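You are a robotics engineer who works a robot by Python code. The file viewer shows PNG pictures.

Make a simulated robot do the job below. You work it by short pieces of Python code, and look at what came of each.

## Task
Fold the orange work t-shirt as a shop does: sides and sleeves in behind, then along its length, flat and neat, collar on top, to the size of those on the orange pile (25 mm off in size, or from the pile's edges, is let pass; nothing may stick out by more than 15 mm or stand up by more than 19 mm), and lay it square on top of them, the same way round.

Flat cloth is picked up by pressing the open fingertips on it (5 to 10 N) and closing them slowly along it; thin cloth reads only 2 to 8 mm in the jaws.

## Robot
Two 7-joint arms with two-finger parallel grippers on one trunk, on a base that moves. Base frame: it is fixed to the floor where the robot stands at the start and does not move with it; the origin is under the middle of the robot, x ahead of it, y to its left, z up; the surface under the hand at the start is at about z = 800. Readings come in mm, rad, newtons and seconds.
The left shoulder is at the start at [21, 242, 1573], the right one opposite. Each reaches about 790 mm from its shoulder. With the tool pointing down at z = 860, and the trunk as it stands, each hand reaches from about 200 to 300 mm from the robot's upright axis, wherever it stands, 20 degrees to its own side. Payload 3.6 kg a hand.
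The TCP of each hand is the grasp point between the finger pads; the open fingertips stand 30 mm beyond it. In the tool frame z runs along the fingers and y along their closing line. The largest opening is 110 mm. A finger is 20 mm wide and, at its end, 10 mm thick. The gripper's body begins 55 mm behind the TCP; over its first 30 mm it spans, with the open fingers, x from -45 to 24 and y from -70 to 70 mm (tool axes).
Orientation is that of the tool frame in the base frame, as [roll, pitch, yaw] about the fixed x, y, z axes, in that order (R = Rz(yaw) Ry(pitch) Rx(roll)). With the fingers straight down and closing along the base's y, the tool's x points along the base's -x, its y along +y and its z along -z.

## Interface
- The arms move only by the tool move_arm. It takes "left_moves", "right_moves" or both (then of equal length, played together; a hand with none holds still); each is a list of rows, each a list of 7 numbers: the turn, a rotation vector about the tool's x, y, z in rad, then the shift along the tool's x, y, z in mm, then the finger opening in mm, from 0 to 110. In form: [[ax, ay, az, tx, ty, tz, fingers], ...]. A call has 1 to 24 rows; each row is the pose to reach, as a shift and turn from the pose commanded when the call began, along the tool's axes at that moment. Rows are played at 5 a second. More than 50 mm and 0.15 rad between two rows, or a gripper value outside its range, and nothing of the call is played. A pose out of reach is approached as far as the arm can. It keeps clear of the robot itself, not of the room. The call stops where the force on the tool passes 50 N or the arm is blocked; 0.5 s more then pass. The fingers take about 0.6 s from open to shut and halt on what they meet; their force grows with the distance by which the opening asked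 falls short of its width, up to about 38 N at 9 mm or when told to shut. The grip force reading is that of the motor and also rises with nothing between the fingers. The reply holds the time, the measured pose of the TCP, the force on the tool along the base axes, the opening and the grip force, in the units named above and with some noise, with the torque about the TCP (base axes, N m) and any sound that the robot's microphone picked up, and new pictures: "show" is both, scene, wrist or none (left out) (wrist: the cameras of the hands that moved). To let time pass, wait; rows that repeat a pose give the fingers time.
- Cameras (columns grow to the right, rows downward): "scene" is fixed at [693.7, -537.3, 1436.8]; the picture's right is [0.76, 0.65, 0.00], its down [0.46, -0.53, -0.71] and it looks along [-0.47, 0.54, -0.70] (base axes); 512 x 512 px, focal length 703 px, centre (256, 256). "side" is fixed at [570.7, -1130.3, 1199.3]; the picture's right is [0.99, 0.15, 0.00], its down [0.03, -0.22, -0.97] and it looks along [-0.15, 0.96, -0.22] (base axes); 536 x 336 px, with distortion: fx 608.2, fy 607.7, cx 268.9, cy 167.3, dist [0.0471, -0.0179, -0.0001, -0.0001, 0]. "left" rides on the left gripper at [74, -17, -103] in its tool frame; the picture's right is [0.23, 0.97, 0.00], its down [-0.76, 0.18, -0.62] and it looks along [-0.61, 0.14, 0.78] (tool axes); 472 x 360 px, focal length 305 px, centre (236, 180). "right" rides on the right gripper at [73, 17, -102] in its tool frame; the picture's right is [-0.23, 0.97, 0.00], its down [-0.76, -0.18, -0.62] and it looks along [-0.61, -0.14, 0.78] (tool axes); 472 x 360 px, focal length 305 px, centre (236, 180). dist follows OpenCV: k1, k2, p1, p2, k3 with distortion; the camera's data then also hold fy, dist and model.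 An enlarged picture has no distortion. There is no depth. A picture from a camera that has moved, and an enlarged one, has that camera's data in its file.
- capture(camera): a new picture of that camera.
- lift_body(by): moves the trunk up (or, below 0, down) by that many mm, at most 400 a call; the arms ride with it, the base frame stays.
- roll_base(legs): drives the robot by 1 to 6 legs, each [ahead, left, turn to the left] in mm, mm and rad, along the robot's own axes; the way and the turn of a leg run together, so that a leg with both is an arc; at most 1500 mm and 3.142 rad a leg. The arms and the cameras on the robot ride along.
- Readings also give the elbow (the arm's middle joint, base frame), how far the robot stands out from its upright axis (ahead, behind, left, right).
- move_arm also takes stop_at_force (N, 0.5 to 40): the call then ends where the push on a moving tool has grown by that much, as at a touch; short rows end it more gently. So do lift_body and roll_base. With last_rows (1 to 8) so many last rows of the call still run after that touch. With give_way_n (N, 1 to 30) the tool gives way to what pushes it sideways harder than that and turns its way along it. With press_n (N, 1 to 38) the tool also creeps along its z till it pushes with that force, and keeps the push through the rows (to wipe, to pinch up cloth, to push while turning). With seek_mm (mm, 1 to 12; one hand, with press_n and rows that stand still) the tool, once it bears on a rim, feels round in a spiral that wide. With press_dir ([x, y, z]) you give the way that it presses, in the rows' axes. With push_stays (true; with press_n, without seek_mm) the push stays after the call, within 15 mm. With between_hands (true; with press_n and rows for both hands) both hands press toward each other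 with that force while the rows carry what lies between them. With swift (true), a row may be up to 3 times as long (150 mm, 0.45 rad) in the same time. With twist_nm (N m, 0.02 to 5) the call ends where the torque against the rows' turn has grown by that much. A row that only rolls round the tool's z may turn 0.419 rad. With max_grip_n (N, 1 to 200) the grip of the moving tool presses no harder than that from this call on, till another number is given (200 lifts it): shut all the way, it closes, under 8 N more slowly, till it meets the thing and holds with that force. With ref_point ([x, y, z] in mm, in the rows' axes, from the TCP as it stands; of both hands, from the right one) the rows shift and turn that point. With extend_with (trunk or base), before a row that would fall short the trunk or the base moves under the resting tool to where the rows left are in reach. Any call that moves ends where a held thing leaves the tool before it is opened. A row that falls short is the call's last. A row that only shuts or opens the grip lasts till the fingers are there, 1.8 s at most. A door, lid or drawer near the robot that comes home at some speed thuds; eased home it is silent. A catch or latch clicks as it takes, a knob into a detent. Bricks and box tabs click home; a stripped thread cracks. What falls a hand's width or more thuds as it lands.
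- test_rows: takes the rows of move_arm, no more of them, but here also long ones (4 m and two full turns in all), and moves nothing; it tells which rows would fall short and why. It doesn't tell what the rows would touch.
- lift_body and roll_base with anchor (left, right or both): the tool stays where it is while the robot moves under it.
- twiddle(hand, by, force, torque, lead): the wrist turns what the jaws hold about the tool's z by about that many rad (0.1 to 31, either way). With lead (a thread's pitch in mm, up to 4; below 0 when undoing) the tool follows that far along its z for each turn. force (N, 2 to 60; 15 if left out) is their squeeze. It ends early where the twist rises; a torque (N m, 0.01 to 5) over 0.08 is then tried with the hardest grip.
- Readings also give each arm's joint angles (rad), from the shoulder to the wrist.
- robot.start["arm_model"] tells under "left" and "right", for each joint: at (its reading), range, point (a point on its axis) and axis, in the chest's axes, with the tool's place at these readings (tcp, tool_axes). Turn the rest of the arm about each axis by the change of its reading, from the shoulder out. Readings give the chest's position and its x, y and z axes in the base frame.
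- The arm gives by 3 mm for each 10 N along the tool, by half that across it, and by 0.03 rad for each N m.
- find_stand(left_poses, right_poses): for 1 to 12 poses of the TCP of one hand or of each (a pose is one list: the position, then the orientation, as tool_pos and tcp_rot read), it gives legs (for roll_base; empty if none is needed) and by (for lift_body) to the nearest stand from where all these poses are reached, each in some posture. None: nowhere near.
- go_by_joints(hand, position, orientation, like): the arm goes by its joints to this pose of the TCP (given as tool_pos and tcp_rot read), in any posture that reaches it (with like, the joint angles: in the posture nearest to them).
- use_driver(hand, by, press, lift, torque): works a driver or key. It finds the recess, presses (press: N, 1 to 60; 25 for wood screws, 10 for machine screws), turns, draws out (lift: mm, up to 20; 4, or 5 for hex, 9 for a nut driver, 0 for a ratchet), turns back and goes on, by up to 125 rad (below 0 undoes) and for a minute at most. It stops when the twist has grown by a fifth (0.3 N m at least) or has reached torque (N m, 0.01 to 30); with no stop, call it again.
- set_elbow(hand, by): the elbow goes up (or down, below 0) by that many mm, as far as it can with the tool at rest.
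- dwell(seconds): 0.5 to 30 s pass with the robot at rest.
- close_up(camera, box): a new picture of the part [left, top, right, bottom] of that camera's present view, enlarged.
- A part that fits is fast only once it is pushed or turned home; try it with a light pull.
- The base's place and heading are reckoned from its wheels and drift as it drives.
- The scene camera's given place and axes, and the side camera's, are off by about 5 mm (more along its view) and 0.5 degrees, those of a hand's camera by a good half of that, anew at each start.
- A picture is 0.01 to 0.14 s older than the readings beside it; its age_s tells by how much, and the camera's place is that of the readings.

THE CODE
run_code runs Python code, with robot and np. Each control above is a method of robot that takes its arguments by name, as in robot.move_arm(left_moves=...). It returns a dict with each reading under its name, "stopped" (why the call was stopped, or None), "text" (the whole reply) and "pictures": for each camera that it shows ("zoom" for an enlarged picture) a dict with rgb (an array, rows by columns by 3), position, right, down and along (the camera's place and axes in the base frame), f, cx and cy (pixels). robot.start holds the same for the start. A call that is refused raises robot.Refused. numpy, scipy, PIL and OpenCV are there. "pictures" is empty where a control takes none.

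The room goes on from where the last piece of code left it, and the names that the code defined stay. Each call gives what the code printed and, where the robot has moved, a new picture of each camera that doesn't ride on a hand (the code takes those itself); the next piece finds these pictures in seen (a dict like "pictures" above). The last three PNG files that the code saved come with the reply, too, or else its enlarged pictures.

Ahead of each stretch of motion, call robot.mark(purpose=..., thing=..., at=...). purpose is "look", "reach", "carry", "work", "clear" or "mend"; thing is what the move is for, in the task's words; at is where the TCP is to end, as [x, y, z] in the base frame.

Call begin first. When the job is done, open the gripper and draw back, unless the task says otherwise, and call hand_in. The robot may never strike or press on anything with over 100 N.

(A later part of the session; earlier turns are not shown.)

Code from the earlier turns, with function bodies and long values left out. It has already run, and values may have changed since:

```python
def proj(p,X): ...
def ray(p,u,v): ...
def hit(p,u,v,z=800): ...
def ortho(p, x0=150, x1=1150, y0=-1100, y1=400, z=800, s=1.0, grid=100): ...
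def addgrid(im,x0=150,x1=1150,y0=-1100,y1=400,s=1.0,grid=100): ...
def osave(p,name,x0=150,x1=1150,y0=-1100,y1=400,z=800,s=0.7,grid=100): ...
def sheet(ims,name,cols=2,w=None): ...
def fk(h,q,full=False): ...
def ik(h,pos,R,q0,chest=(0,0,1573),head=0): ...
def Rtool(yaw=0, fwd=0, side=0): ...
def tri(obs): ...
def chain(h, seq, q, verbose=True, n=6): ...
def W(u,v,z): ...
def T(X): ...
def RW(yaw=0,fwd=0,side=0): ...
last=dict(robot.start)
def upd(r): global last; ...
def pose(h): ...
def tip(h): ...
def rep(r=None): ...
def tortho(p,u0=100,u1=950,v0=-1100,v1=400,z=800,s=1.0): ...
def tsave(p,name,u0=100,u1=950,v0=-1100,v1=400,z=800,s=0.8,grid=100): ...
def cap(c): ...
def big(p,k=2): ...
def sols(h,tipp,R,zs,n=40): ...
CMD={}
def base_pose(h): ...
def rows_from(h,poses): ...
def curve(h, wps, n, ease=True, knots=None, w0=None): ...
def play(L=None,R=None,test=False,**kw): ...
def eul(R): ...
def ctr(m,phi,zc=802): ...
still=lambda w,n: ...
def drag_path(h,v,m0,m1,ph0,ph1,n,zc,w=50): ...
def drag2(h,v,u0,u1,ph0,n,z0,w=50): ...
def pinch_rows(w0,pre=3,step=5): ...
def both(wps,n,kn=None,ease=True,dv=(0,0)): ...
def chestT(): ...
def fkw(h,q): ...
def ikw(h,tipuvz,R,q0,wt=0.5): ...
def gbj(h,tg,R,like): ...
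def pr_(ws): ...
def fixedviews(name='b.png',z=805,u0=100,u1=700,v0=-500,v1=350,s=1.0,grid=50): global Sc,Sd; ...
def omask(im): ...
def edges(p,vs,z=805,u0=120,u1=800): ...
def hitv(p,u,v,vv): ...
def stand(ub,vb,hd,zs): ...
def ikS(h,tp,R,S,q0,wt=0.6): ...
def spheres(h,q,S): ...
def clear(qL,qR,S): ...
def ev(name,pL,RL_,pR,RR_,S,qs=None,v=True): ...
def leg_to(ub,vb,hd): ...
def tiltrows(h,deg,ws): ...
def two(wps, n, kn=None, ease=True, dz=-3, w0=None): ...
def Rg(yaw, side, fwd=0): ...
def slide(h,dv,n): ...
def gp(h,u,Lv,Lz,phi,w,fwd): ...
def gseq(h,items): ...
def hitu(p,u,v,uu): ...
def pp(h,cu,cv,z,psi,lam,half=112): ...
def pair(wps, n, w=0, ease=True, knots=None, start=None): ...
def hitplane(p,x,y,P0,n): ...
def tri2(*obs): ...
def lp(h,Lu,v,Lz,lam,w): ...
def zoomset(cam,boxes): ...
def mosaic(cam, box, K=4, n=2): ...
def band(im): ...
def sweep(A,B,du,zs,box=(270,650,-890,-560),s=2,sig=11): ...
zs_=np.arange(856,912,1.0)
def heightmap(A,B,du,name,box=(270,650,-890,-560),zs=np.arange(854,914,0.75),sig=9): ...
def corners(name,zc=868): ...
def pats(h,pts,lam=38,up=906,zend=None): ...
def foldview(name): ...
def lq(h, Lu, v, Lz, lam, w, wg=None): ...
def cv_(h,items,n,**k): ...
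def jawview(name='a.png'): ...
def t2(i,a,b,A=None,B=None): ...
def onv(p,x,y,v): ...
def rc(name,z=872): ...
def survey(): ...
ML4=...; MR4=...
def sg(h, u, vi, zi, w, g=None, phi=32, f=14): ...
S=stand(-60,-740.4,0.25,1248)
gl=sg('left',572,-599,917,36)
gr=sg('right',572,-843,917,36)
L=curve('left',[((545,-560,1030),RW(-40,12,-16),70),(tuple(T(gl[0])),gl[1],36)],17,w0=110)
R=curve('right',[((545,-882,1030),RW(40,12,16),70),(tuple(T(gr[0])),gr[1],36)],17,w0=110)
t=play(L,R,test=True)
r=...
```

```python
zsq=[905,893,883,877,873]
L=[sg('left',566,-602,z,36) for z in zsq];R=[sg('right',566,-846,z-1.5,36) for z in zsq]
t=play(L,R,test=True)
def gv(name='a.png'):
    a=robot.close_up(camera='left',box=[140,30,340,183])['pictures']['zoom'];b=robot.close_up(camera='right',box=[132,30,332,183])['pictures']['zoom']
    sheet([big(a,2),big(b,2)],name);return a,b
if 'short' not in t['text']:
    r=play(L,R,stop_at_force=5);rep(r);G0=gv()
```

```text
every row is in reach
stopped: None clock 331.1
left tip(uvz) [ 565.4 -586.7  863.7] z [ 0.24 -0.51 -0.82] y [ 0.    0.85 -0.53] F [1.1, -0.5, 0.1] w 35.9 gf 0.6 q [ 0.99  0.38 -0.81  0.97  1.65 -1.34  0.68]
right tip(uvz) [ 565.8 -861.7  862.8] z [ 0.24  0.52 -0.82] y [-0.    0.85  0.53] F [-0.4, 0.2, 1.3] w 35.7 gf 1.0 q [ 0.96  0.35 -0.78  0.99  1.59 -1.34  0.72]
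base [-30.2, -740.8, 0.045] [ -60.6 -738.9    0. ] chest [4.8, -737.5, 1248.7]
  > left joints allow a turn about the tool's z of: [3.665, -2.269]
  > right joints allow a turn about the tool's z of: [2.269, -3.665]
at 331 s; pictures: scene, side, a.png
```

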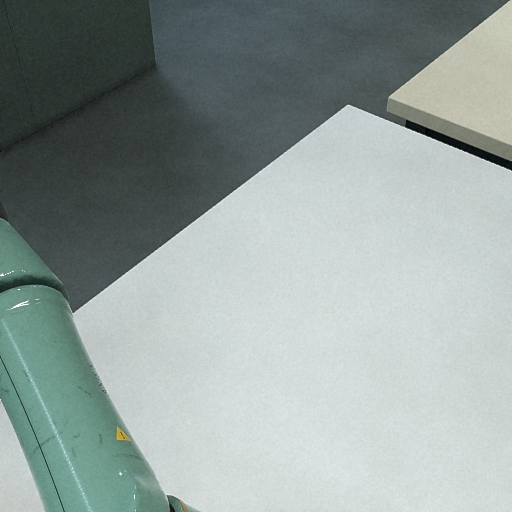

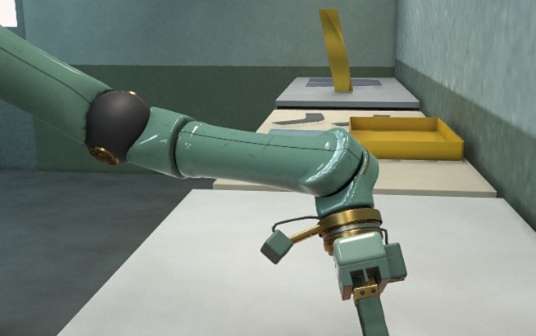

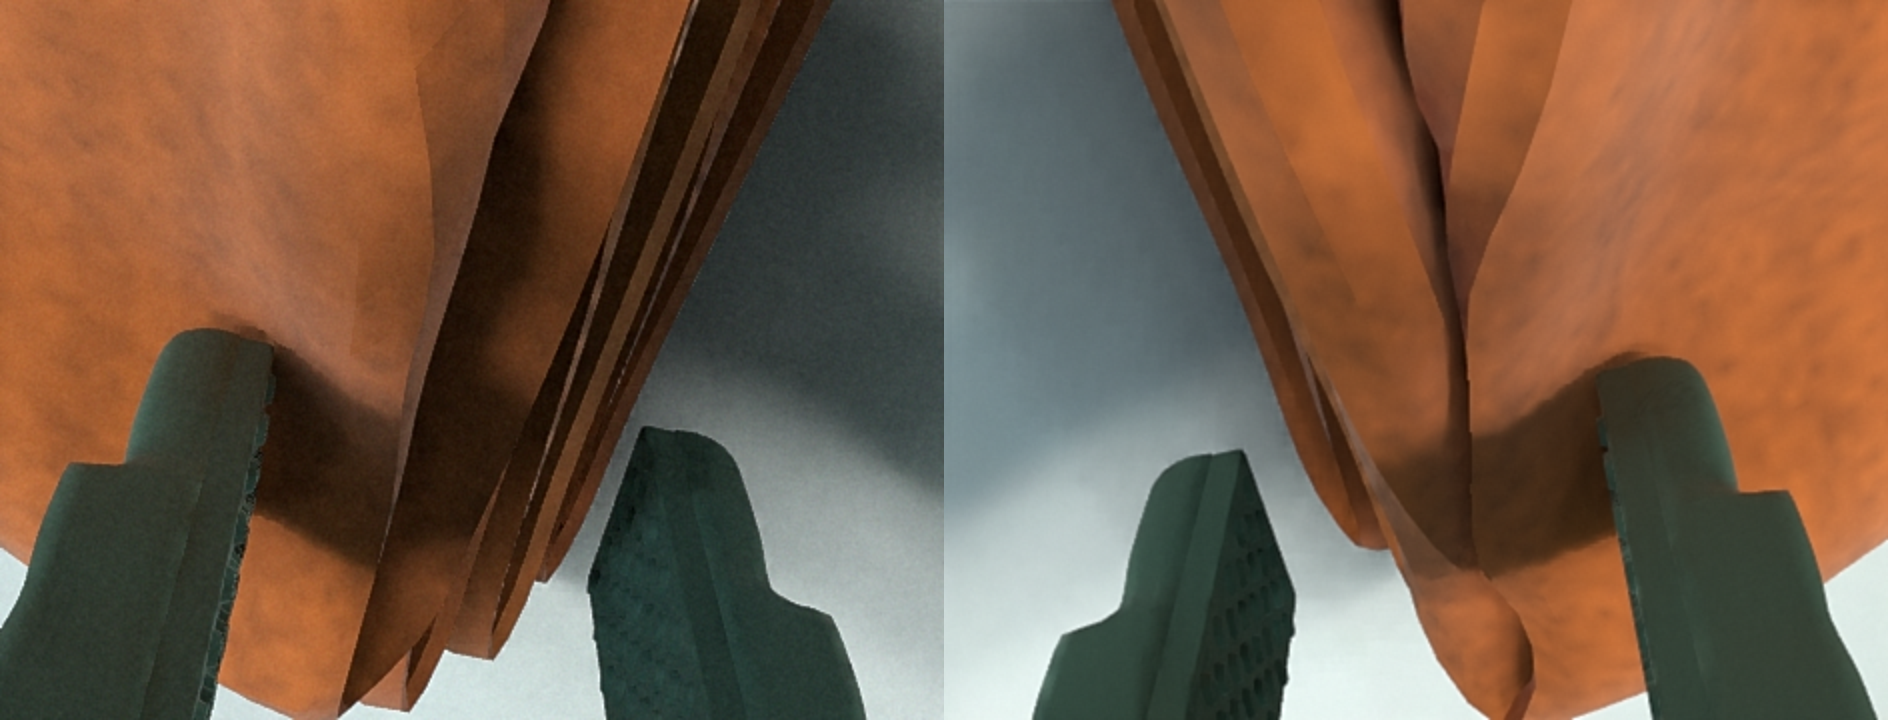

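```python
st=[(31,31,0),(26,26,0.5),(21,21,1.5),(16,16,2.5),(12,12,3),(4,8,3.5),(0,8,3.5),(0,8,3.5)]
L=[sg('left',566,-602,873+dz,w,g) for w,g,dz in st];R=[sg('right',566,-846,871.5+dz,w,g) for w,g,dz in st]
r=play(L,R,stop_at_force=10);rep(r);G1=gv()
```

```text
stopped: None clock 338.0
left tip(uvz) [ 565.4 -598.8  875. ] z [ 0.24 -0.52 -0.82] y [ 0.    0.85 -0.53] F [1.0, -0.6, 0.7] w 3.1 gf 37.4 q [ 0.99  0.38 -0.82  1.01  1.64 -1.35  0.73]
right tip(uvz) [ 565.5 -849.6  873.6] z [ 0.25  0.51 -0.82] y [0.   0.85 0.53] F [0.3, -0.3, 1.9] w 6.9 gf 12.4 q [ 0.97  0.34 -0.8   1.03  1.57 -1.34  0.79]
base [-30.2, -740.8, 0.045] [ -60.6 -738.9    0. ] chest [4.6, -737.7, 1248.7]
  > left joints allow a turn about the tool's z of: [3.665, -2.269]
  > right joints allow a turn about the tool's z of: [2.094, -3.665]
at 338 s; pictures: scene, side, a.png
```

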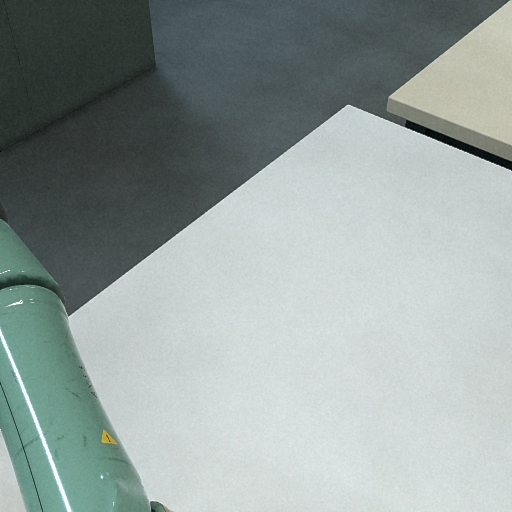

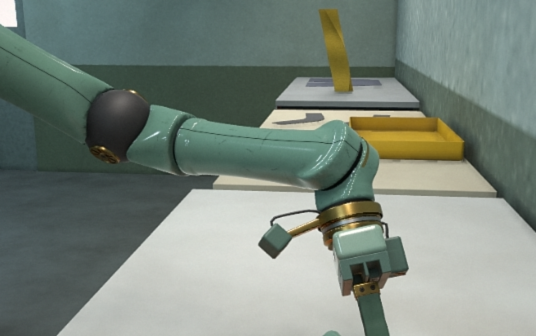

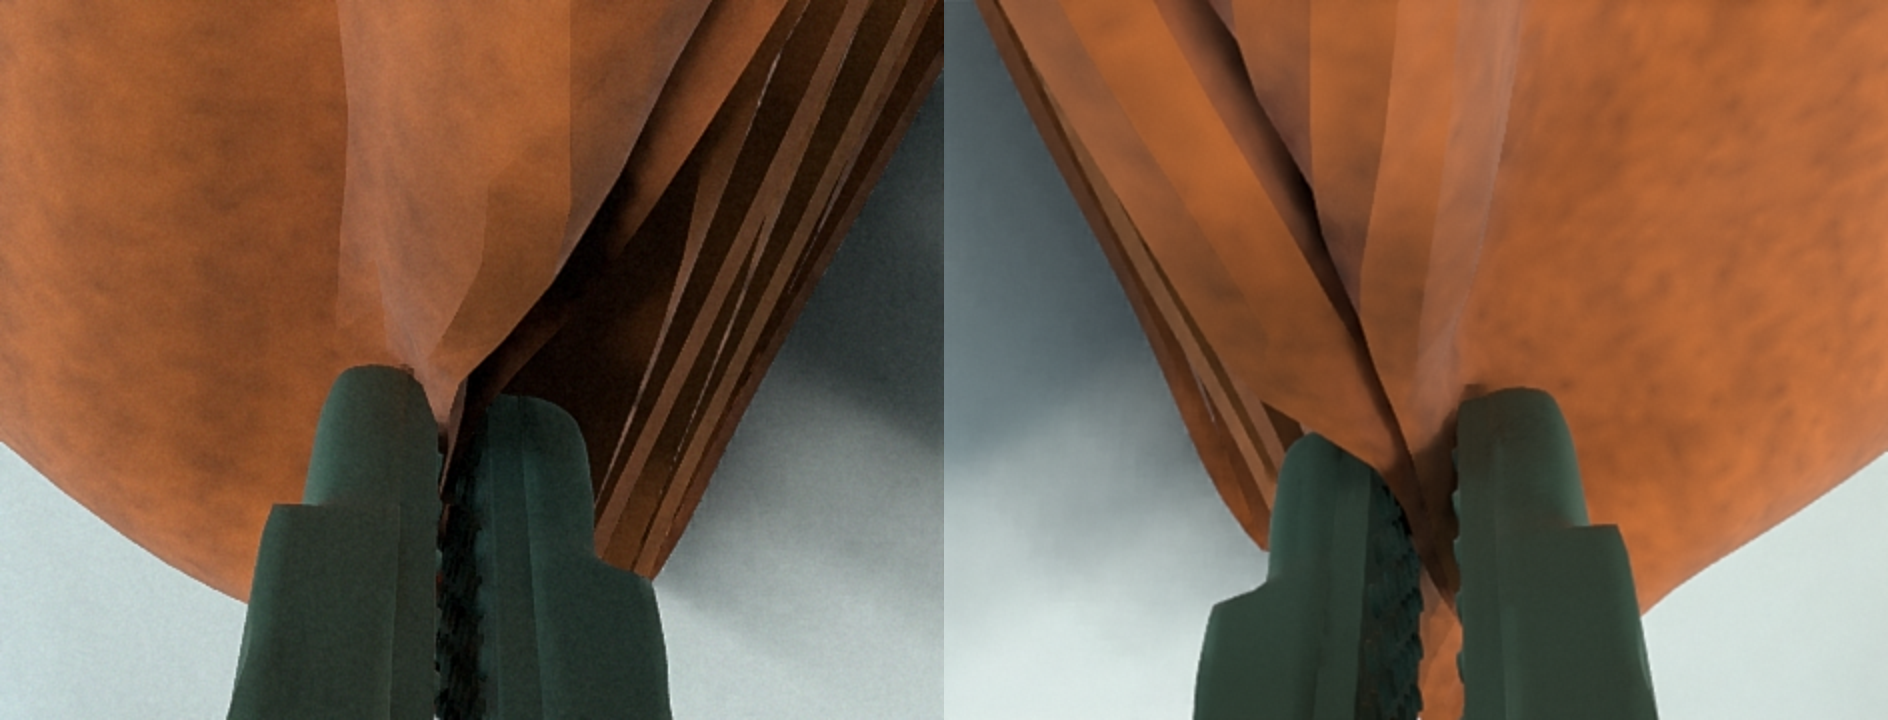

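```python
import inspect
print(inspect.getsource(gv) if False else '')
gv('g')
for h in ('left','right'):
    print(h, T(tip(h)))
print(last.keys())
```

```text
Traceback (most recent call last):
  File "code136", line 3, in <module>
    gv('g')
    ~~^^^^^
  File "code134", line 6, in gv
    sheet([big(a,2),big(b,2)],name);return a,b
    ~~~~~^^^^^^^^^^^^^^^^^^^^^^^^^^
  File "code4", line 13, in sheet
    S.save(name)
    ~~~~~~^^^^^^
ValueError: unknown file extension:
at 338 s; pictures: 783_zoom.png, 784_zoom.png
```

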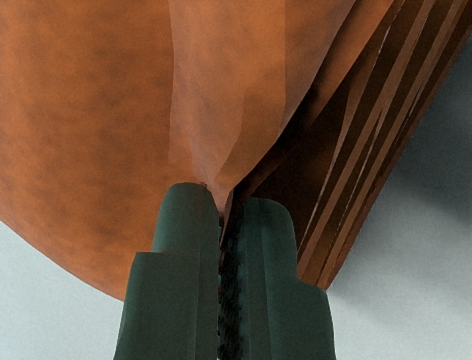

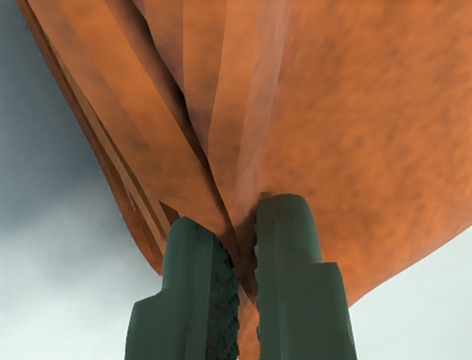

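```python
for h in ('left','right'):
    print(h, T(tip(h)))
print(last.keys())
s=robot.capture(camera='scene'); d=robot.capture(camera='side')
l=robot.capture(camera='left'); r_=robot.capture(camera='right')
from PIL import Image
a=Image.fromarray(s['pictures']['scene']['rgb']).resize((1024,1024)); a.save('a.png')
b=Image.fromarray(d['pictures']['side']['rgb']).resize((1072,672)); b.save('b.png')
c=Image.new('RGB',(944*2,720)); c.paste(Image.fromarray(l['pictures']['left']['rgb']).resize((944,720)),(0,0)); c.paste(Image.fromarray(r_['pictures']['right']['rgb']).resize((944,720)),(944,0)); c.save('c.png')
print(l['text'])
```

```text
left [ 565.38 -598.85  875.  ]
right [ 565.51 -849.57  873.57]
dict_keys(['stopped', 'text', 'clock', 'left_tool_pos', 'left_tcp_rot', 'left_contact_force', 'left_wrist_torque', 'left_gripper_width', 'left_gripper_force', 'left_joint angles', 'left_elbow', 'right_tool_pos', 'right_tcp_rot', 'right_contact_force', 'right_wrist_torque', 'right_gripper_width', 'right_gripper_force', 'right_joint angles', 'right_elbow', 'trunk travel left (down, up)', 'robot x, y, heading', 'stands out', 'chest position', 'chest axes', 'pictures', 'arm_model', "left joints allow a turn about the tool's z of", "right joints allow a turn about the tool's z of", 'left_mean force', 'left_still pressing with', 'right_mean force', 'right_still pressing with', 'left hand out of reach, approached as far as the arm can', 'stopped in row 6 (left hand)', 'right hand out of reach, approached as far as the arm can', 'stopped in row 5 (left hand)', 'stopped in row 5 (right hand)', 'stopped in row 7 (right hand)', 'stopped in row 6 (right hand)'])
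taken
at 338 s; pictures: a.png, b.png, c.png
```

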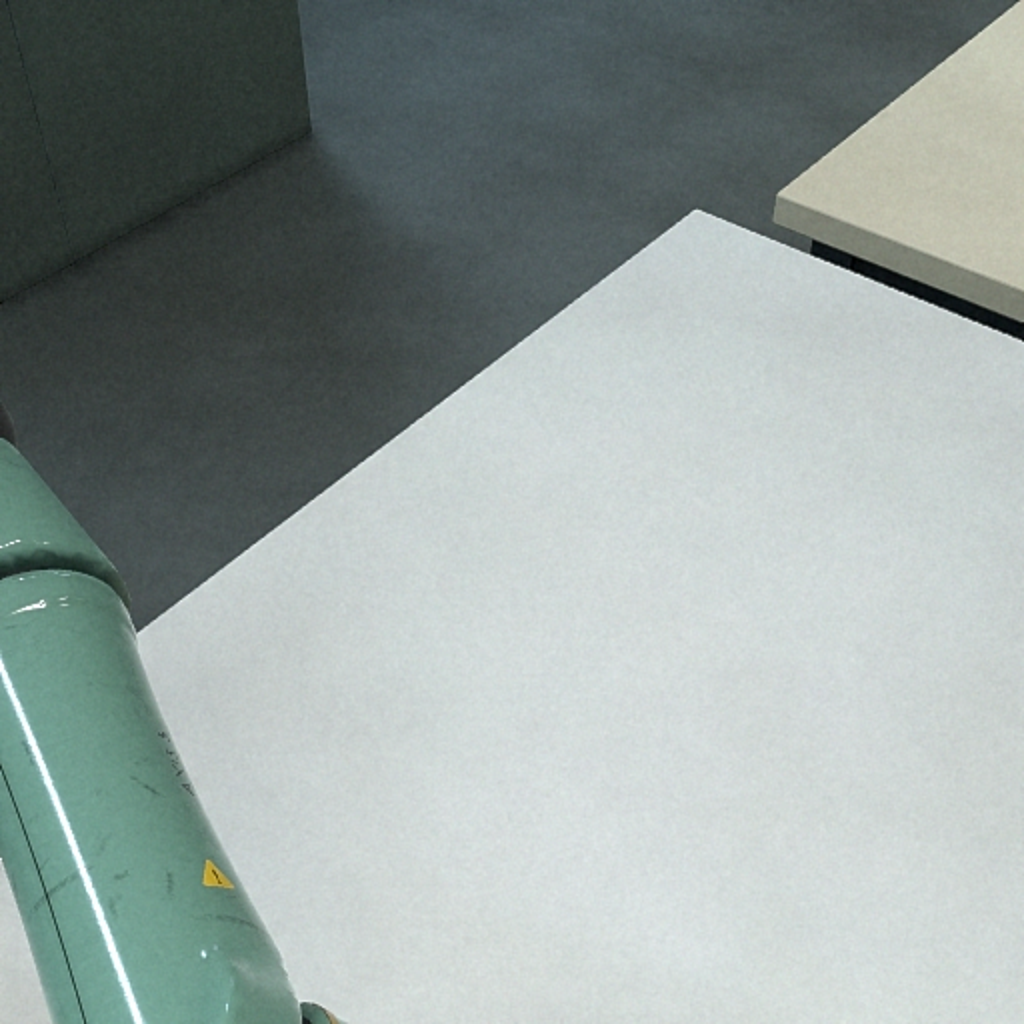

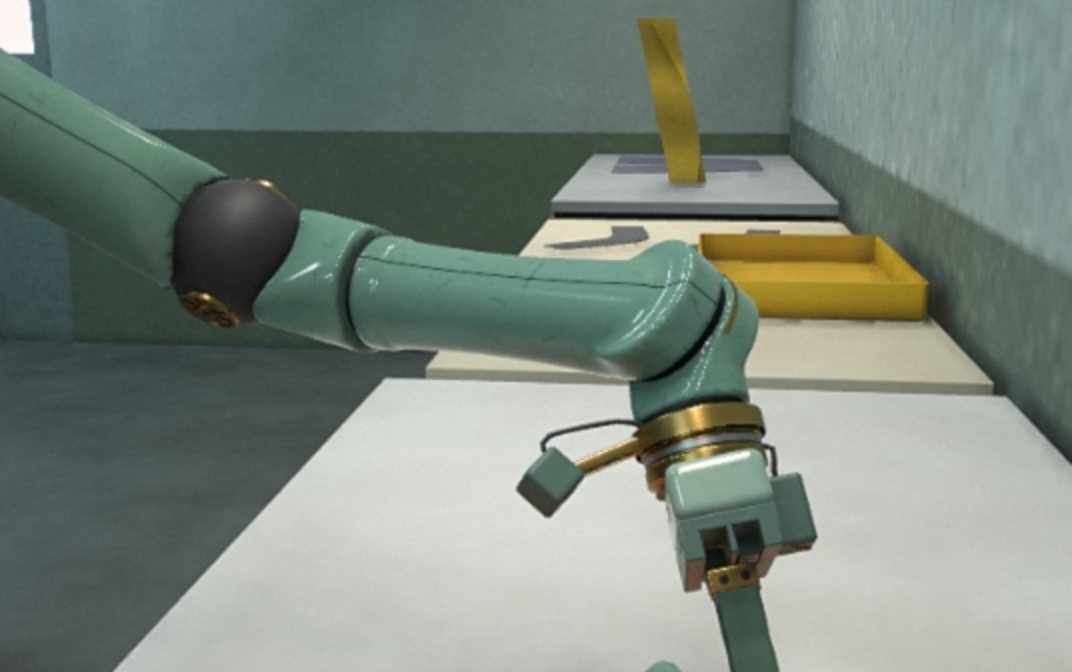

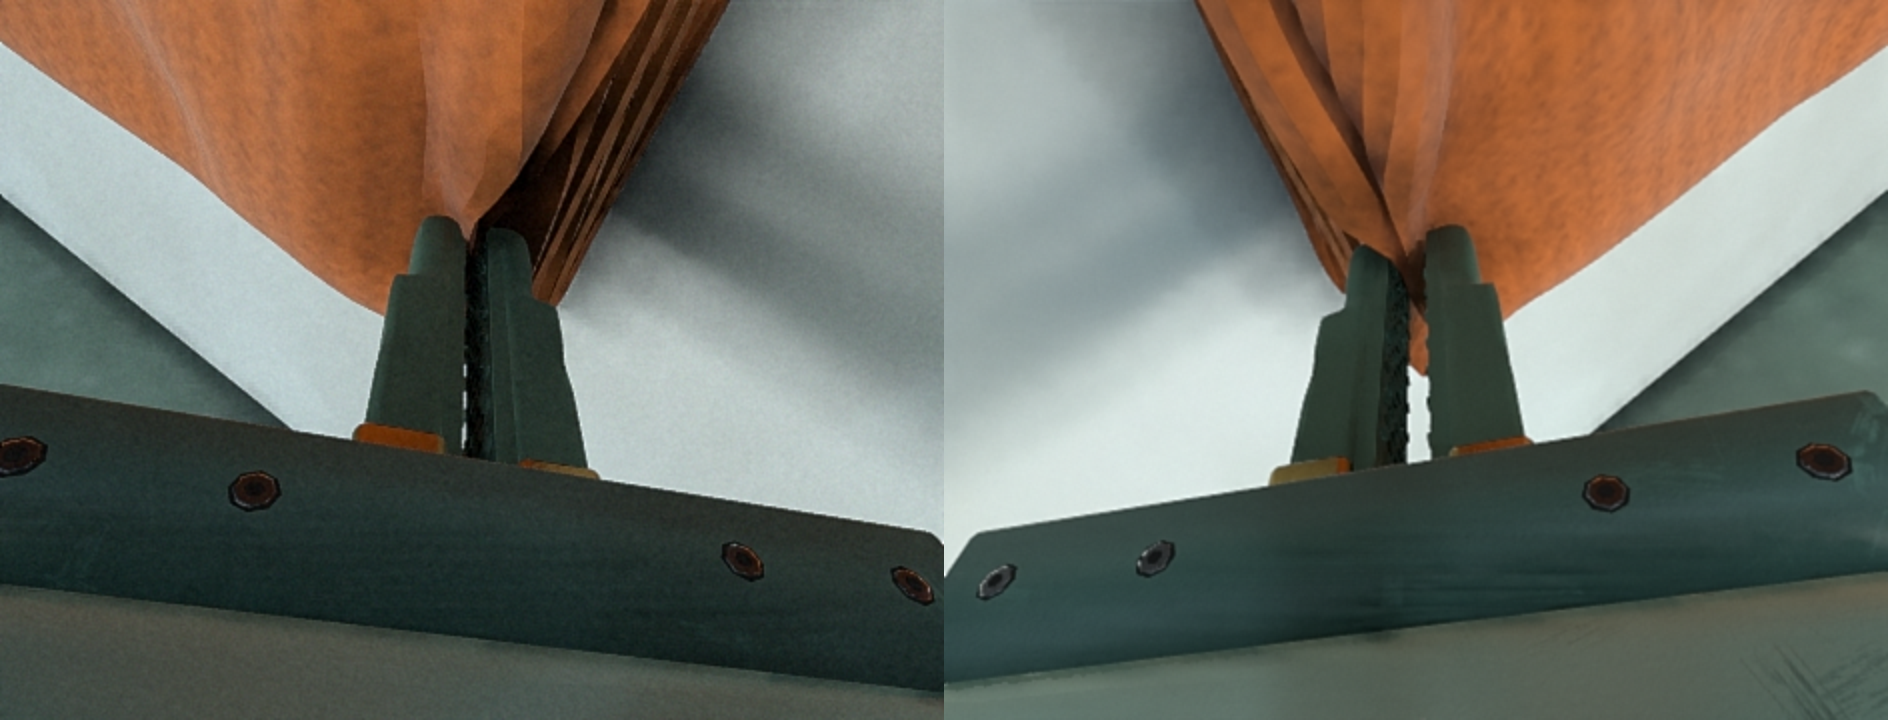

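```python
print(sg('left',566,-602,876.5,0,8))
print(W(566,-602,876.5))
import dis
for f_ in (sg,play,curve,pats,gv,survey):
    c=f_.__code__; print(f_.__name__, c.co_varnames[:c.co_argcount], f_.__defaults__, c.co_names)
for k in ('left_contact_force','right_contact_force','left_gripper_width','right_gripper_width','left_tool_pos','left_tcp_rot'):
    print(k,last[k])
print(CMD.keys() if hasattr(CMD,'keys') else CMD)
dis.dis(sg)
```

```text
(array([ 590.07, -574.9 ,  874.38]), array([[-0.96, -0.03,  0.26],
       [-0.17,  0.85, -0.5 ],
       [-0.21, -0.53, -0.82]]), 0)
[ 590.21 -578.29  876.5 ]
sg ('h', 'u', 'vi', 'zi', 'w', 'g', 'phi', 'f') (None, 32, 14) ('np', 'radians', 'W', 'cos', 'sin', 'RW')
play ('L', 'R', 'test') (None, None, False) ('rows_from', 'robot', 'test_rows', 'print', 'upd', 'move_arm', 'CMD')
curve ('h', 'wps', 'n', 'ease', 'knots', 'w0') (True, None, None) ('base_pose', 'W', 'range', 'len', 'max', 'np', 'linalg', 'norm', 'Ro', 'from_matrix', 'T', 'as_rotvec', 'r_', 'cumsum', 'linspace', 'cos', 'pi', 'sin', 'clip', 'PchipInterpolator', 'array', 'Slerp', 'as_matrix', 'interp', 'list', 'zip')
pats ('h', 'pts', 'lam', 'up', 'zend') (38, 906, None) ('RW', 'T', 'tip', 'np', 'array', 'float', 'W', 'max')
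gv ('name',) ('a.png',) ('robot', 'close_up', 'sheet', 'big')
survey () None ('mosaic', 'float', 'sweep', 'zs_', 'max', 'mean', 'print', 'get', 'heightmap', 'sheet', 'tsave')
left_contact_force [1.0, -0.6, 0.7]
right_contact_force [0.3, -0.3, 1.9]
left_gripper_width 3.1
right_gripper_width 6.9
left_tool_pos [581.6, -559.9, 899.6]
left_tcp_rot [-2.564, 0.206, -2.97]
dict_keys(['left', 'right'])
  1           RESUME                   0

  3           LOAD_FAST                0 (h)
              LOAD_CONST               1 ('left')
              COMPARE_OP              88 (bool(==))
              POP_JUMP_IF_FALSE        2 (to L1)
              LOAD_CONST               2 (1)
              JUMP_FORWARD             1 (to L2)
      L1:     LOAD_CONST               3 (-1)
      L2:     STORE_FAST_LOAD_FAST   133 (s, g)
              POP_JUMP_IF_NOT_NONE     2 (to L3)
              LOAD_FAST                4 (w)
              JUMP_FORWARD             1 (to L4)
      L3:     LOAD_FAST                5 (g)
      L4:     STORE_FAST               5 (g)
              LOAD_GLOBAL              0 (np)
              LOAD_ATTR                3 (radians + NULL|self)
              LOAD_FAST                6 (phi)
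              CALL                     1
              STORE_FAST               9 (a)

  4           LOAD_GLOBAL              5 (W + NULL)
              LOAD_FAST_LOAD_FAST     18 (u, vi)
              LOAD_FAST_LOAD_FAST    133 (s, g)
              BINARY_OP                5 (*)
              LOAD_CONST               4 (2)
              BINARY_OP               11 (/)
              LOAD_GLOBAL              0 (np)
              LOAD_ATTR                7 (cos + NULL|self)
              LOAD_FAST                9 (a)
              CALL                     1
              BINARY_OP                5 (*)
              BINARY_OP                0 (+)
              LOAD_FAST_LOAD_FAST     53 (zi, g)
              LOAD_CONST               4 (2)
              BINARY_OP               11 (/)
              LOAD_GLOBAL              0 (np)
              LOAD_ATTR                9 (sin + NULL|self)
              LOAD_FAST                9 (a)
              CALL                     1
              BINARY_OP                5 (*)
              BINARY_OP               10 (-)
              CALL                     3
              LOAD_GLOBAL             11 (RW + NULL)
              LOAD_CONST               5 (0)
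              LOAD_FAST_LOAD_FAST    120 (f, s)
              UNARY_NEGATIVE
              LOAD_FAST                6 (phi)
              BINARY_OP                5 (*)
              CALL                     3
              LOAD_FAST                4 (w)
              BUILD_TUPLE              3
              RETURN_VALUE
at 338 s; pictures: none, as the robot has not moved
```

```python
robot.mark(purpose="work",thing="folded orange t-shirt: bear on the lower half at the left edge",at=[582,-560,893])
L=[sg('left',566,-602,z,0,8) for z in (874.5,872.5,871,869.5)]
r=play(L,None,stop_at_force=2.5); rep(r)
print(T(tip('left')), r['left_contact_force'], r['left_gripper_width'])
gv('a.png')
```

```text
stopped: stopped in row 4 (left hand): the force on the tool changed by as much as was asked; the commanded pose now lies on the row's line, as far along as the tool got clock 339.3
left tip(uvz) [ 565.8 -598.5  872.5] z [ 0.24 -0.52 -0.82] y [ 0.    0.84 -0.54] F [0.8, -0.2, 2.0] w 3.4 gf 38.6 q [ 0.99  0.38 -0.82  1.    1.64 -1.34  0.72]
right tip(uvz) [ 565.6 -849.7  873.8] z [ 0.25  0.51 -0.82] y [0.   0.85 0.53] F [-0.2, -0.3, 1.6] w 6.9 gf 11.9 q [ 0.97  0.34 -0.8   1.03  1.57 -1.34  0.79]
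base [-30.2, -740.8, 0.045] [ -60.6 -738.9    0. ] chest [4.5, -737.6, 1248.7]
  > left joints allow a turn about the tool's z of: [3.665, -2.269]
  > stopped in row 4 (left hand): the force on the tool changed by as much as was asked; the commanded pose now lies on the row's line, as far along as the tool got
[ 565.78 -598.52  872.53] [0.8, -0.2, 2.0] 3.4
at 339 s; pictures: scene, side, a.png
```

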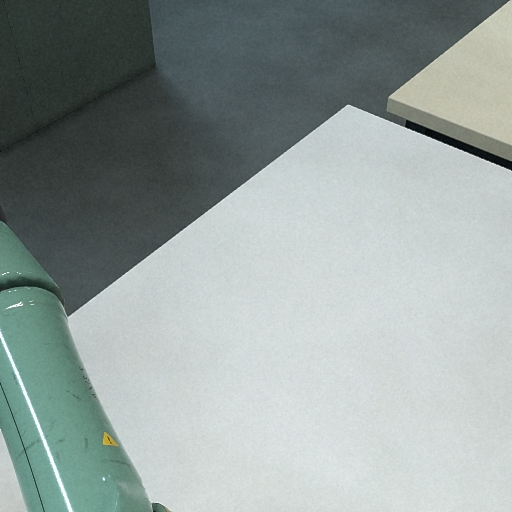

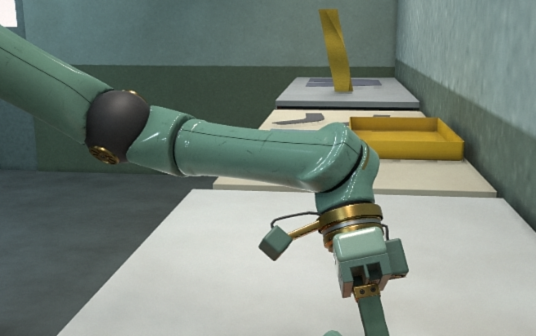

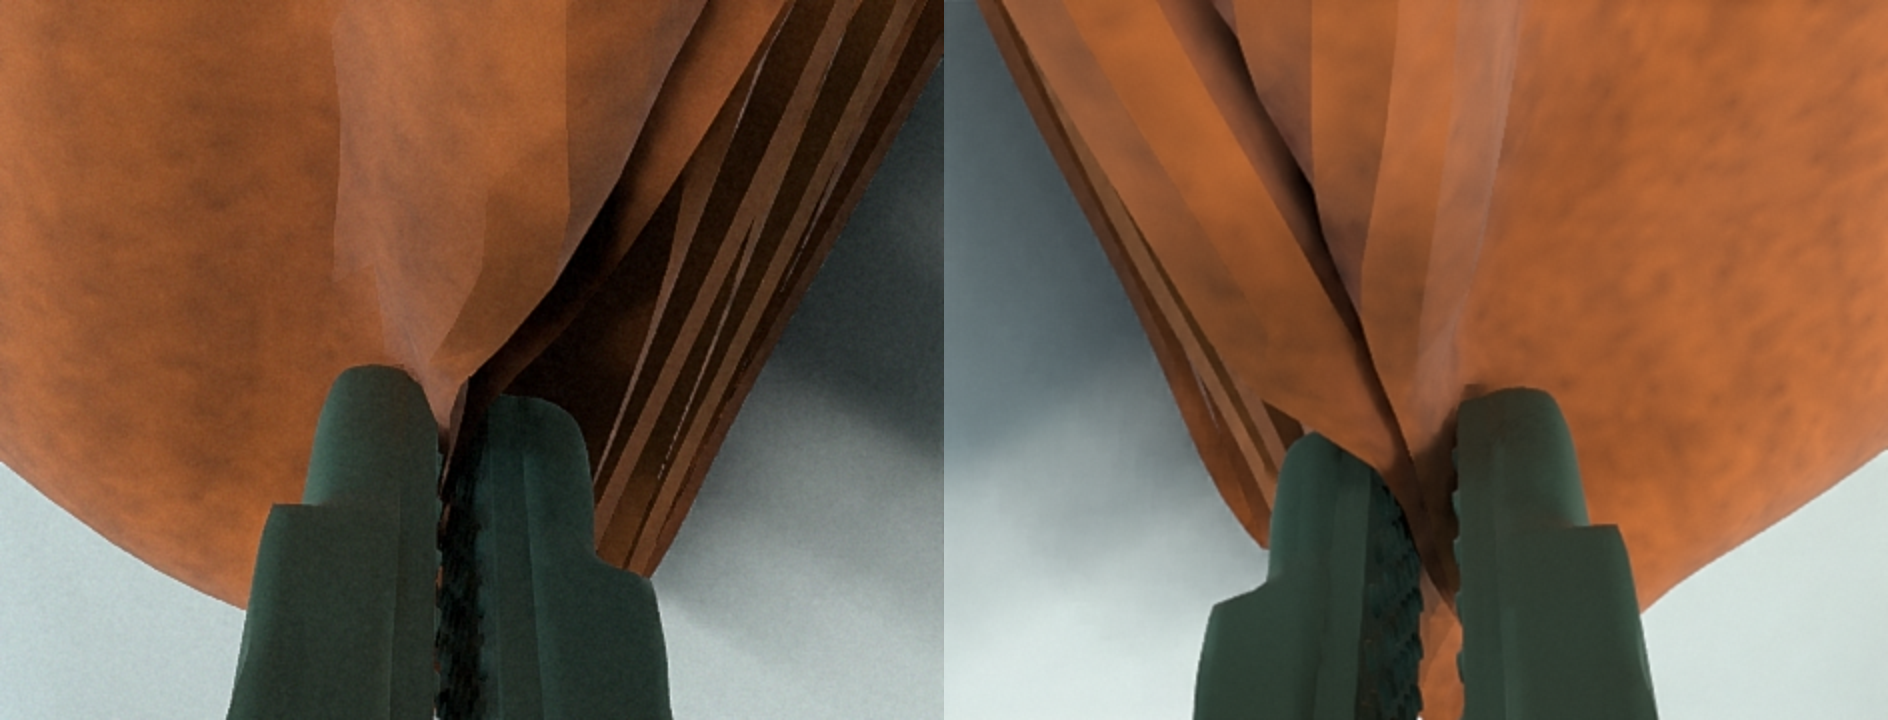

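```python
def snap():
    return {h:robot.capture(camera=h)['pictures'][h] for h in ('left','right')}
def zoomed(box={'left':[150,0,386,180],'right':[86,0,322,180]}):
    return {h:robot.close_up(camera=h,box=box[h])['pictures']['zoom'] for h in ('left','right')}
Z0=zoomed(); S0=snap()
CMD.clear()
robot.mark(purpose="work",thing="folded orange t-shirt: draw it square with the pile's far edge",at=[594,-560,897])
us=[567.5,570,572,573.5]
L=[sg('left',u,-601.7,873.3,0,8) for u in us]
R=[sg('right',u,-846,875+0.4*i,0,8) for i,u in enumerate(us)]
r=play(L,R); rep(r)
Z1=zoomed(); S1=snap()
sheet([big(Z0['left'],2),big(Z1['left'],2)],'a.png')
sheet([big(Z0['right'],2),big(Z1['right'],2)],'b.png')
```

```text
stopped: None clock 340.7
left tip(uvz) [ 572.8 -598.6  871.1] z [ 0.25 -0.51 -0.82] y [-0.    0.85 -0.53] F [0.2, -0.7, 1.6] w 3.1 gf 38.0 q [ 1.01  0.35 -0.82  0.94  1.63 -1.34  0.7 ]
right tip(uvz) [ 572.6 -849.1  874.8] z [ 0.24  0.52 -0.82] y [0.   0.85 0.53] F [-1.6, 0.0, 1.1] w 6.9 gf 11.9 q [ 1.    0.32 -0.79  0.98  1.58 -1.35  0.76]
base [-30.2, -740.8, 0.045] [ -60.6 -738.9    0. ] chest [4.3, -737.7, 1248.7]
  > left joints allow a turn about the tool's z of: [3.665, -2.269]
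  > right joints allow a turn about the tool's z of: [2.269, -3.665]
at 341 s; pictures: scene, side, a.png, b.png
```

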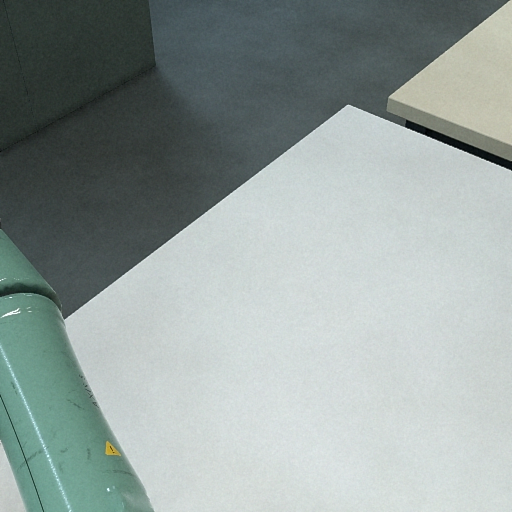

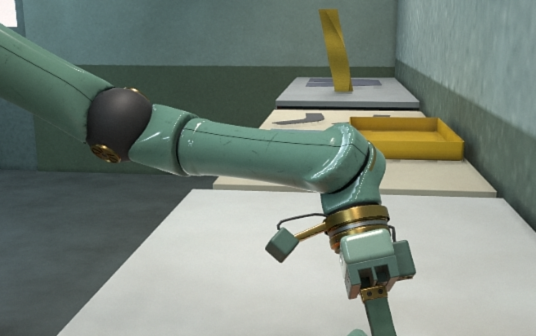

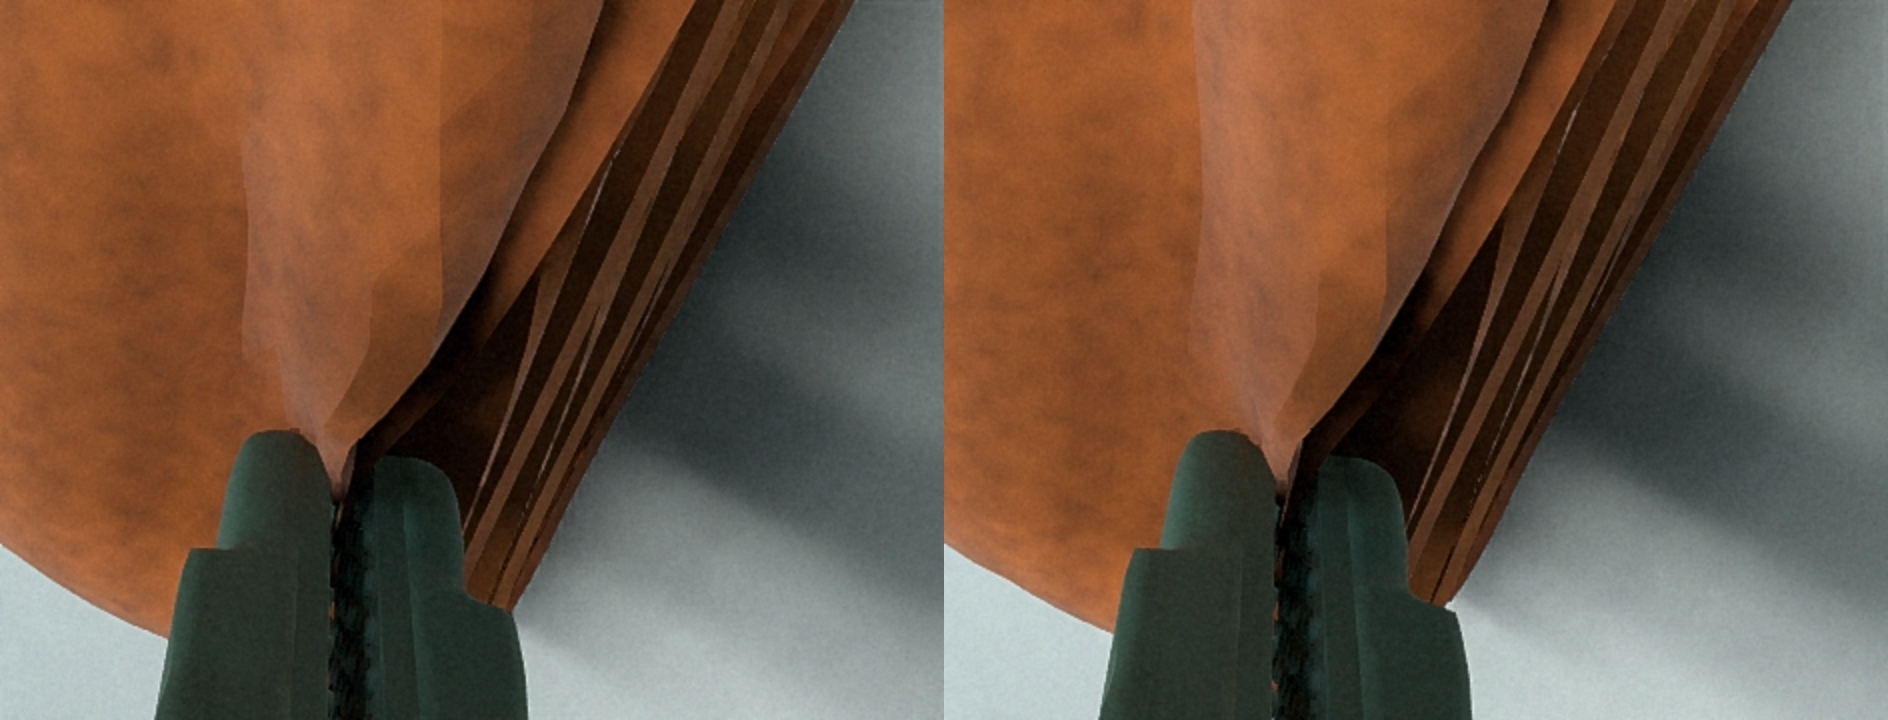

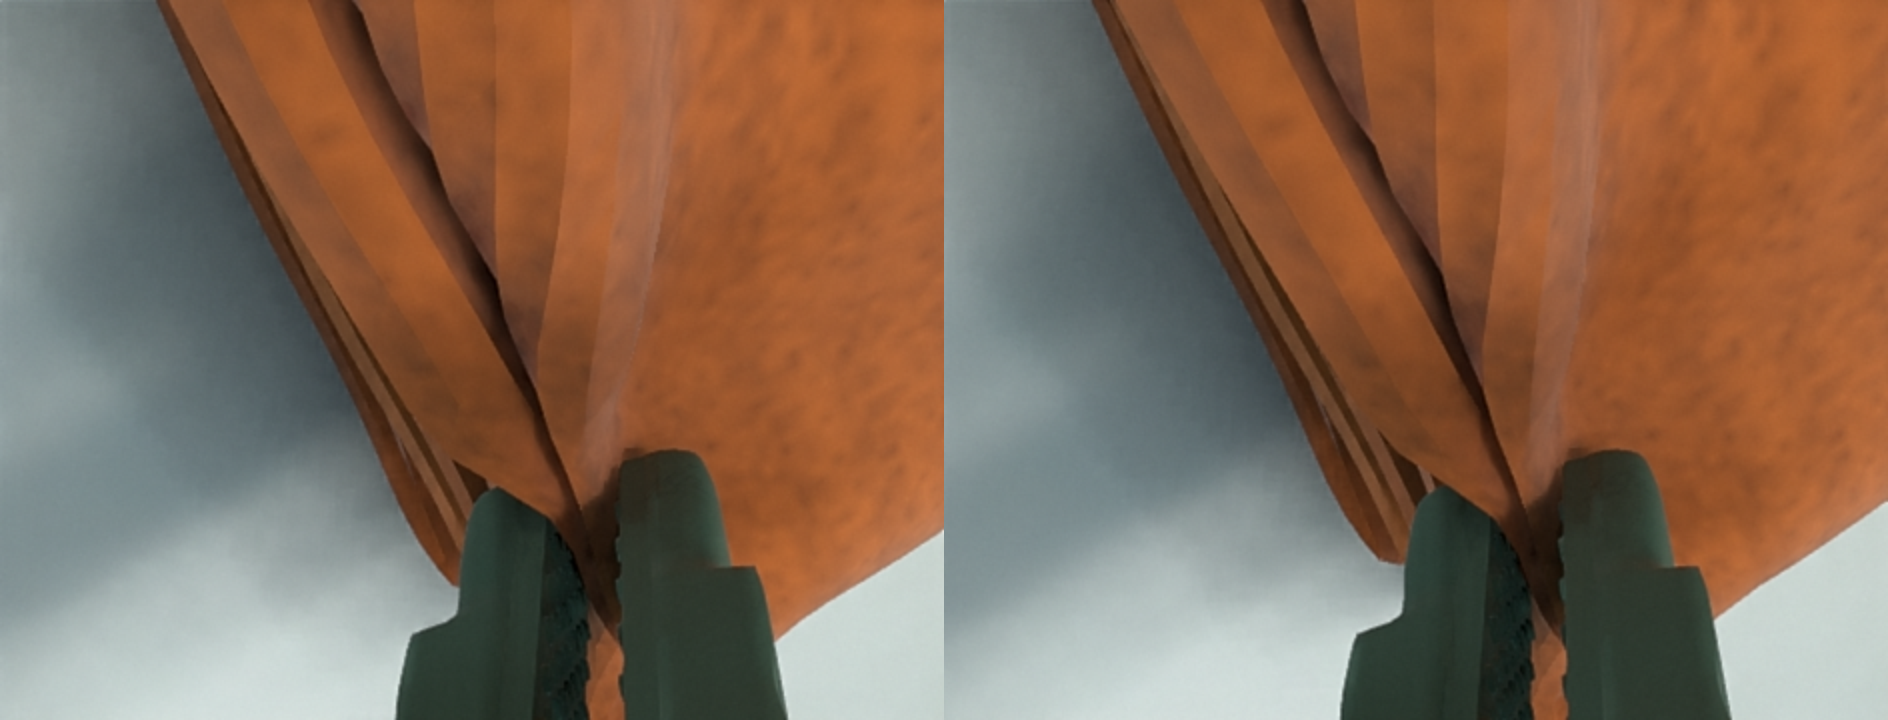

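```python
import cv2
def enh(p,box,k=4):
    g=p['rgb'].astype(float)[:,:,0]
    g=cv2.GaussianBlur(g,(0,0),1.3)
    m=cv2.GaussianBlur(g,(0,0),6)
    e=np.clip(128+(g/m-1)*1400,0,255).astype(np.uint8)
    e=e[box[1]:box[3],box[0]:box[2]]
    return Image.fromarray(e).resize((e.shape[1]*k,e.shape[0]*k),Image.BICUBIC).convert('RGB')
box=(160,0,400,240)
A=enh(Z0['left'],box);B=enh(Z1['left'],box)
S=Image.new('RGB',(A.width*2,A.height));S.paste(A,(0,0));S.paste(B,(A.width,0));S.save('a.png')
```

```text
at 341 s; pictures: a.png
```

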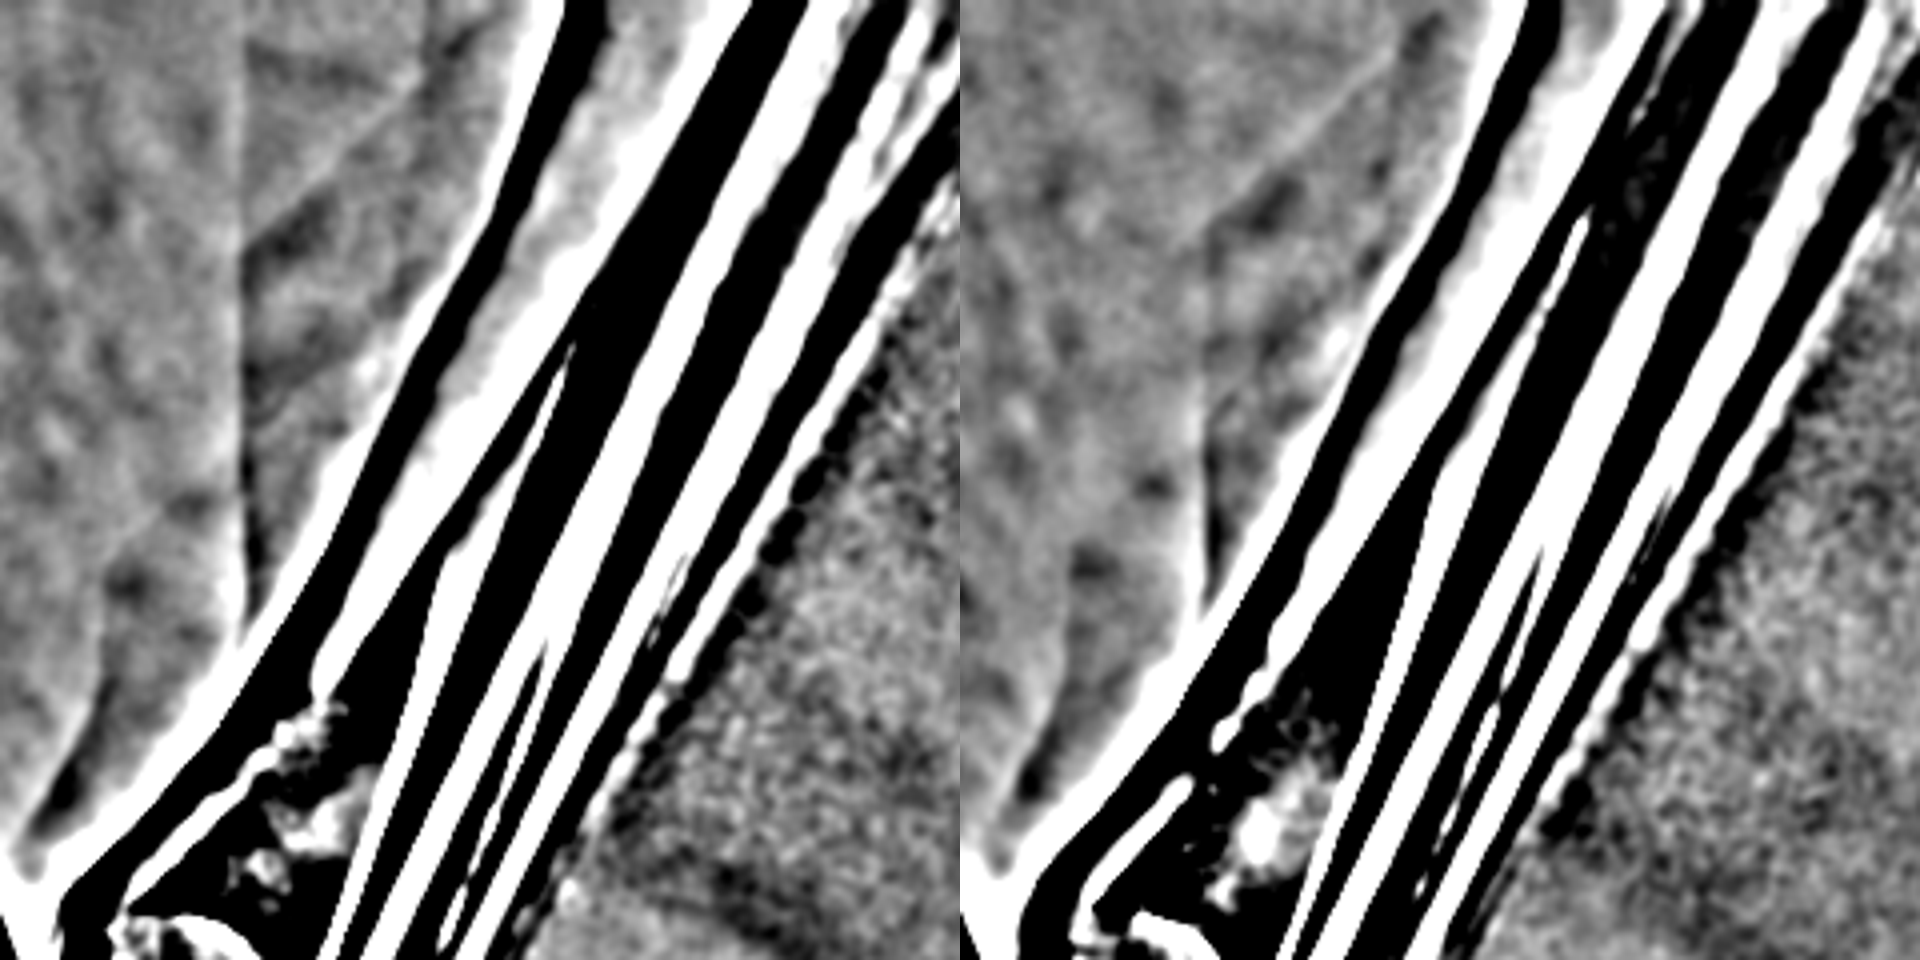

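```python
def enh2(p,box,k=5):
    g=p['rgb'].astype(float)[:,:,0]
    g=cv2.GaussianBlur(g,(0,0),1.0)
    # detrend along the band's direction
    ker=np.zeros((41,41)); 
    for t in np.linspace(-20,20,200):
        ker[int(round(20+t*0.88)),int(round(20-t*0.47))]+=np.exp(-t*t/200)
    ker/=ker.sum()
    m=cv2.filter2D(g,-1,ker)
    e=np.clip(128+(g/m-1)*1200,0,255).astype(np.uint8)
    e=e[box[1]:box[3],box[0]:box[2]]
    return Image.fromarray(e).resize((e.shape[1]*k,e.shape[0]*k),Image.BICUBIC).convert('RGB')
box=(200,0,380,190)
A=enh2(Z0['left'],box);B=enh2(Z1['left'],box)
S=Image.new('RGB',(A.width*2,A.height));S.paste(A,(0,0));S.paste(B,(A.width,0));S.save('a.png')
def raw(p,box,k=5):
    g=cv2.GaussianBlur(p['rgb'].astype(float)[:,:,0],(0,0),0.8)[box[1]:box[3],box[0]:box[2]]
    e=np.clip((g-90)*3.2,0,255).astype(np.uint8)
    return Image.fromarray(e).resize((e.shape[1]*k,e.shape[0]*k),Image.BICUBIC).convert('RGB')
A=raw(Z0['left'],box);B=raw(Z1['left'],box)
S=Image.new('RGB',(A.width*2,A.height));S.paste(A,(0,0));S.paste(B,(A.width,0));S.save('b.png')
```

```text
at 341 s; pictures: a.png, b.png
```

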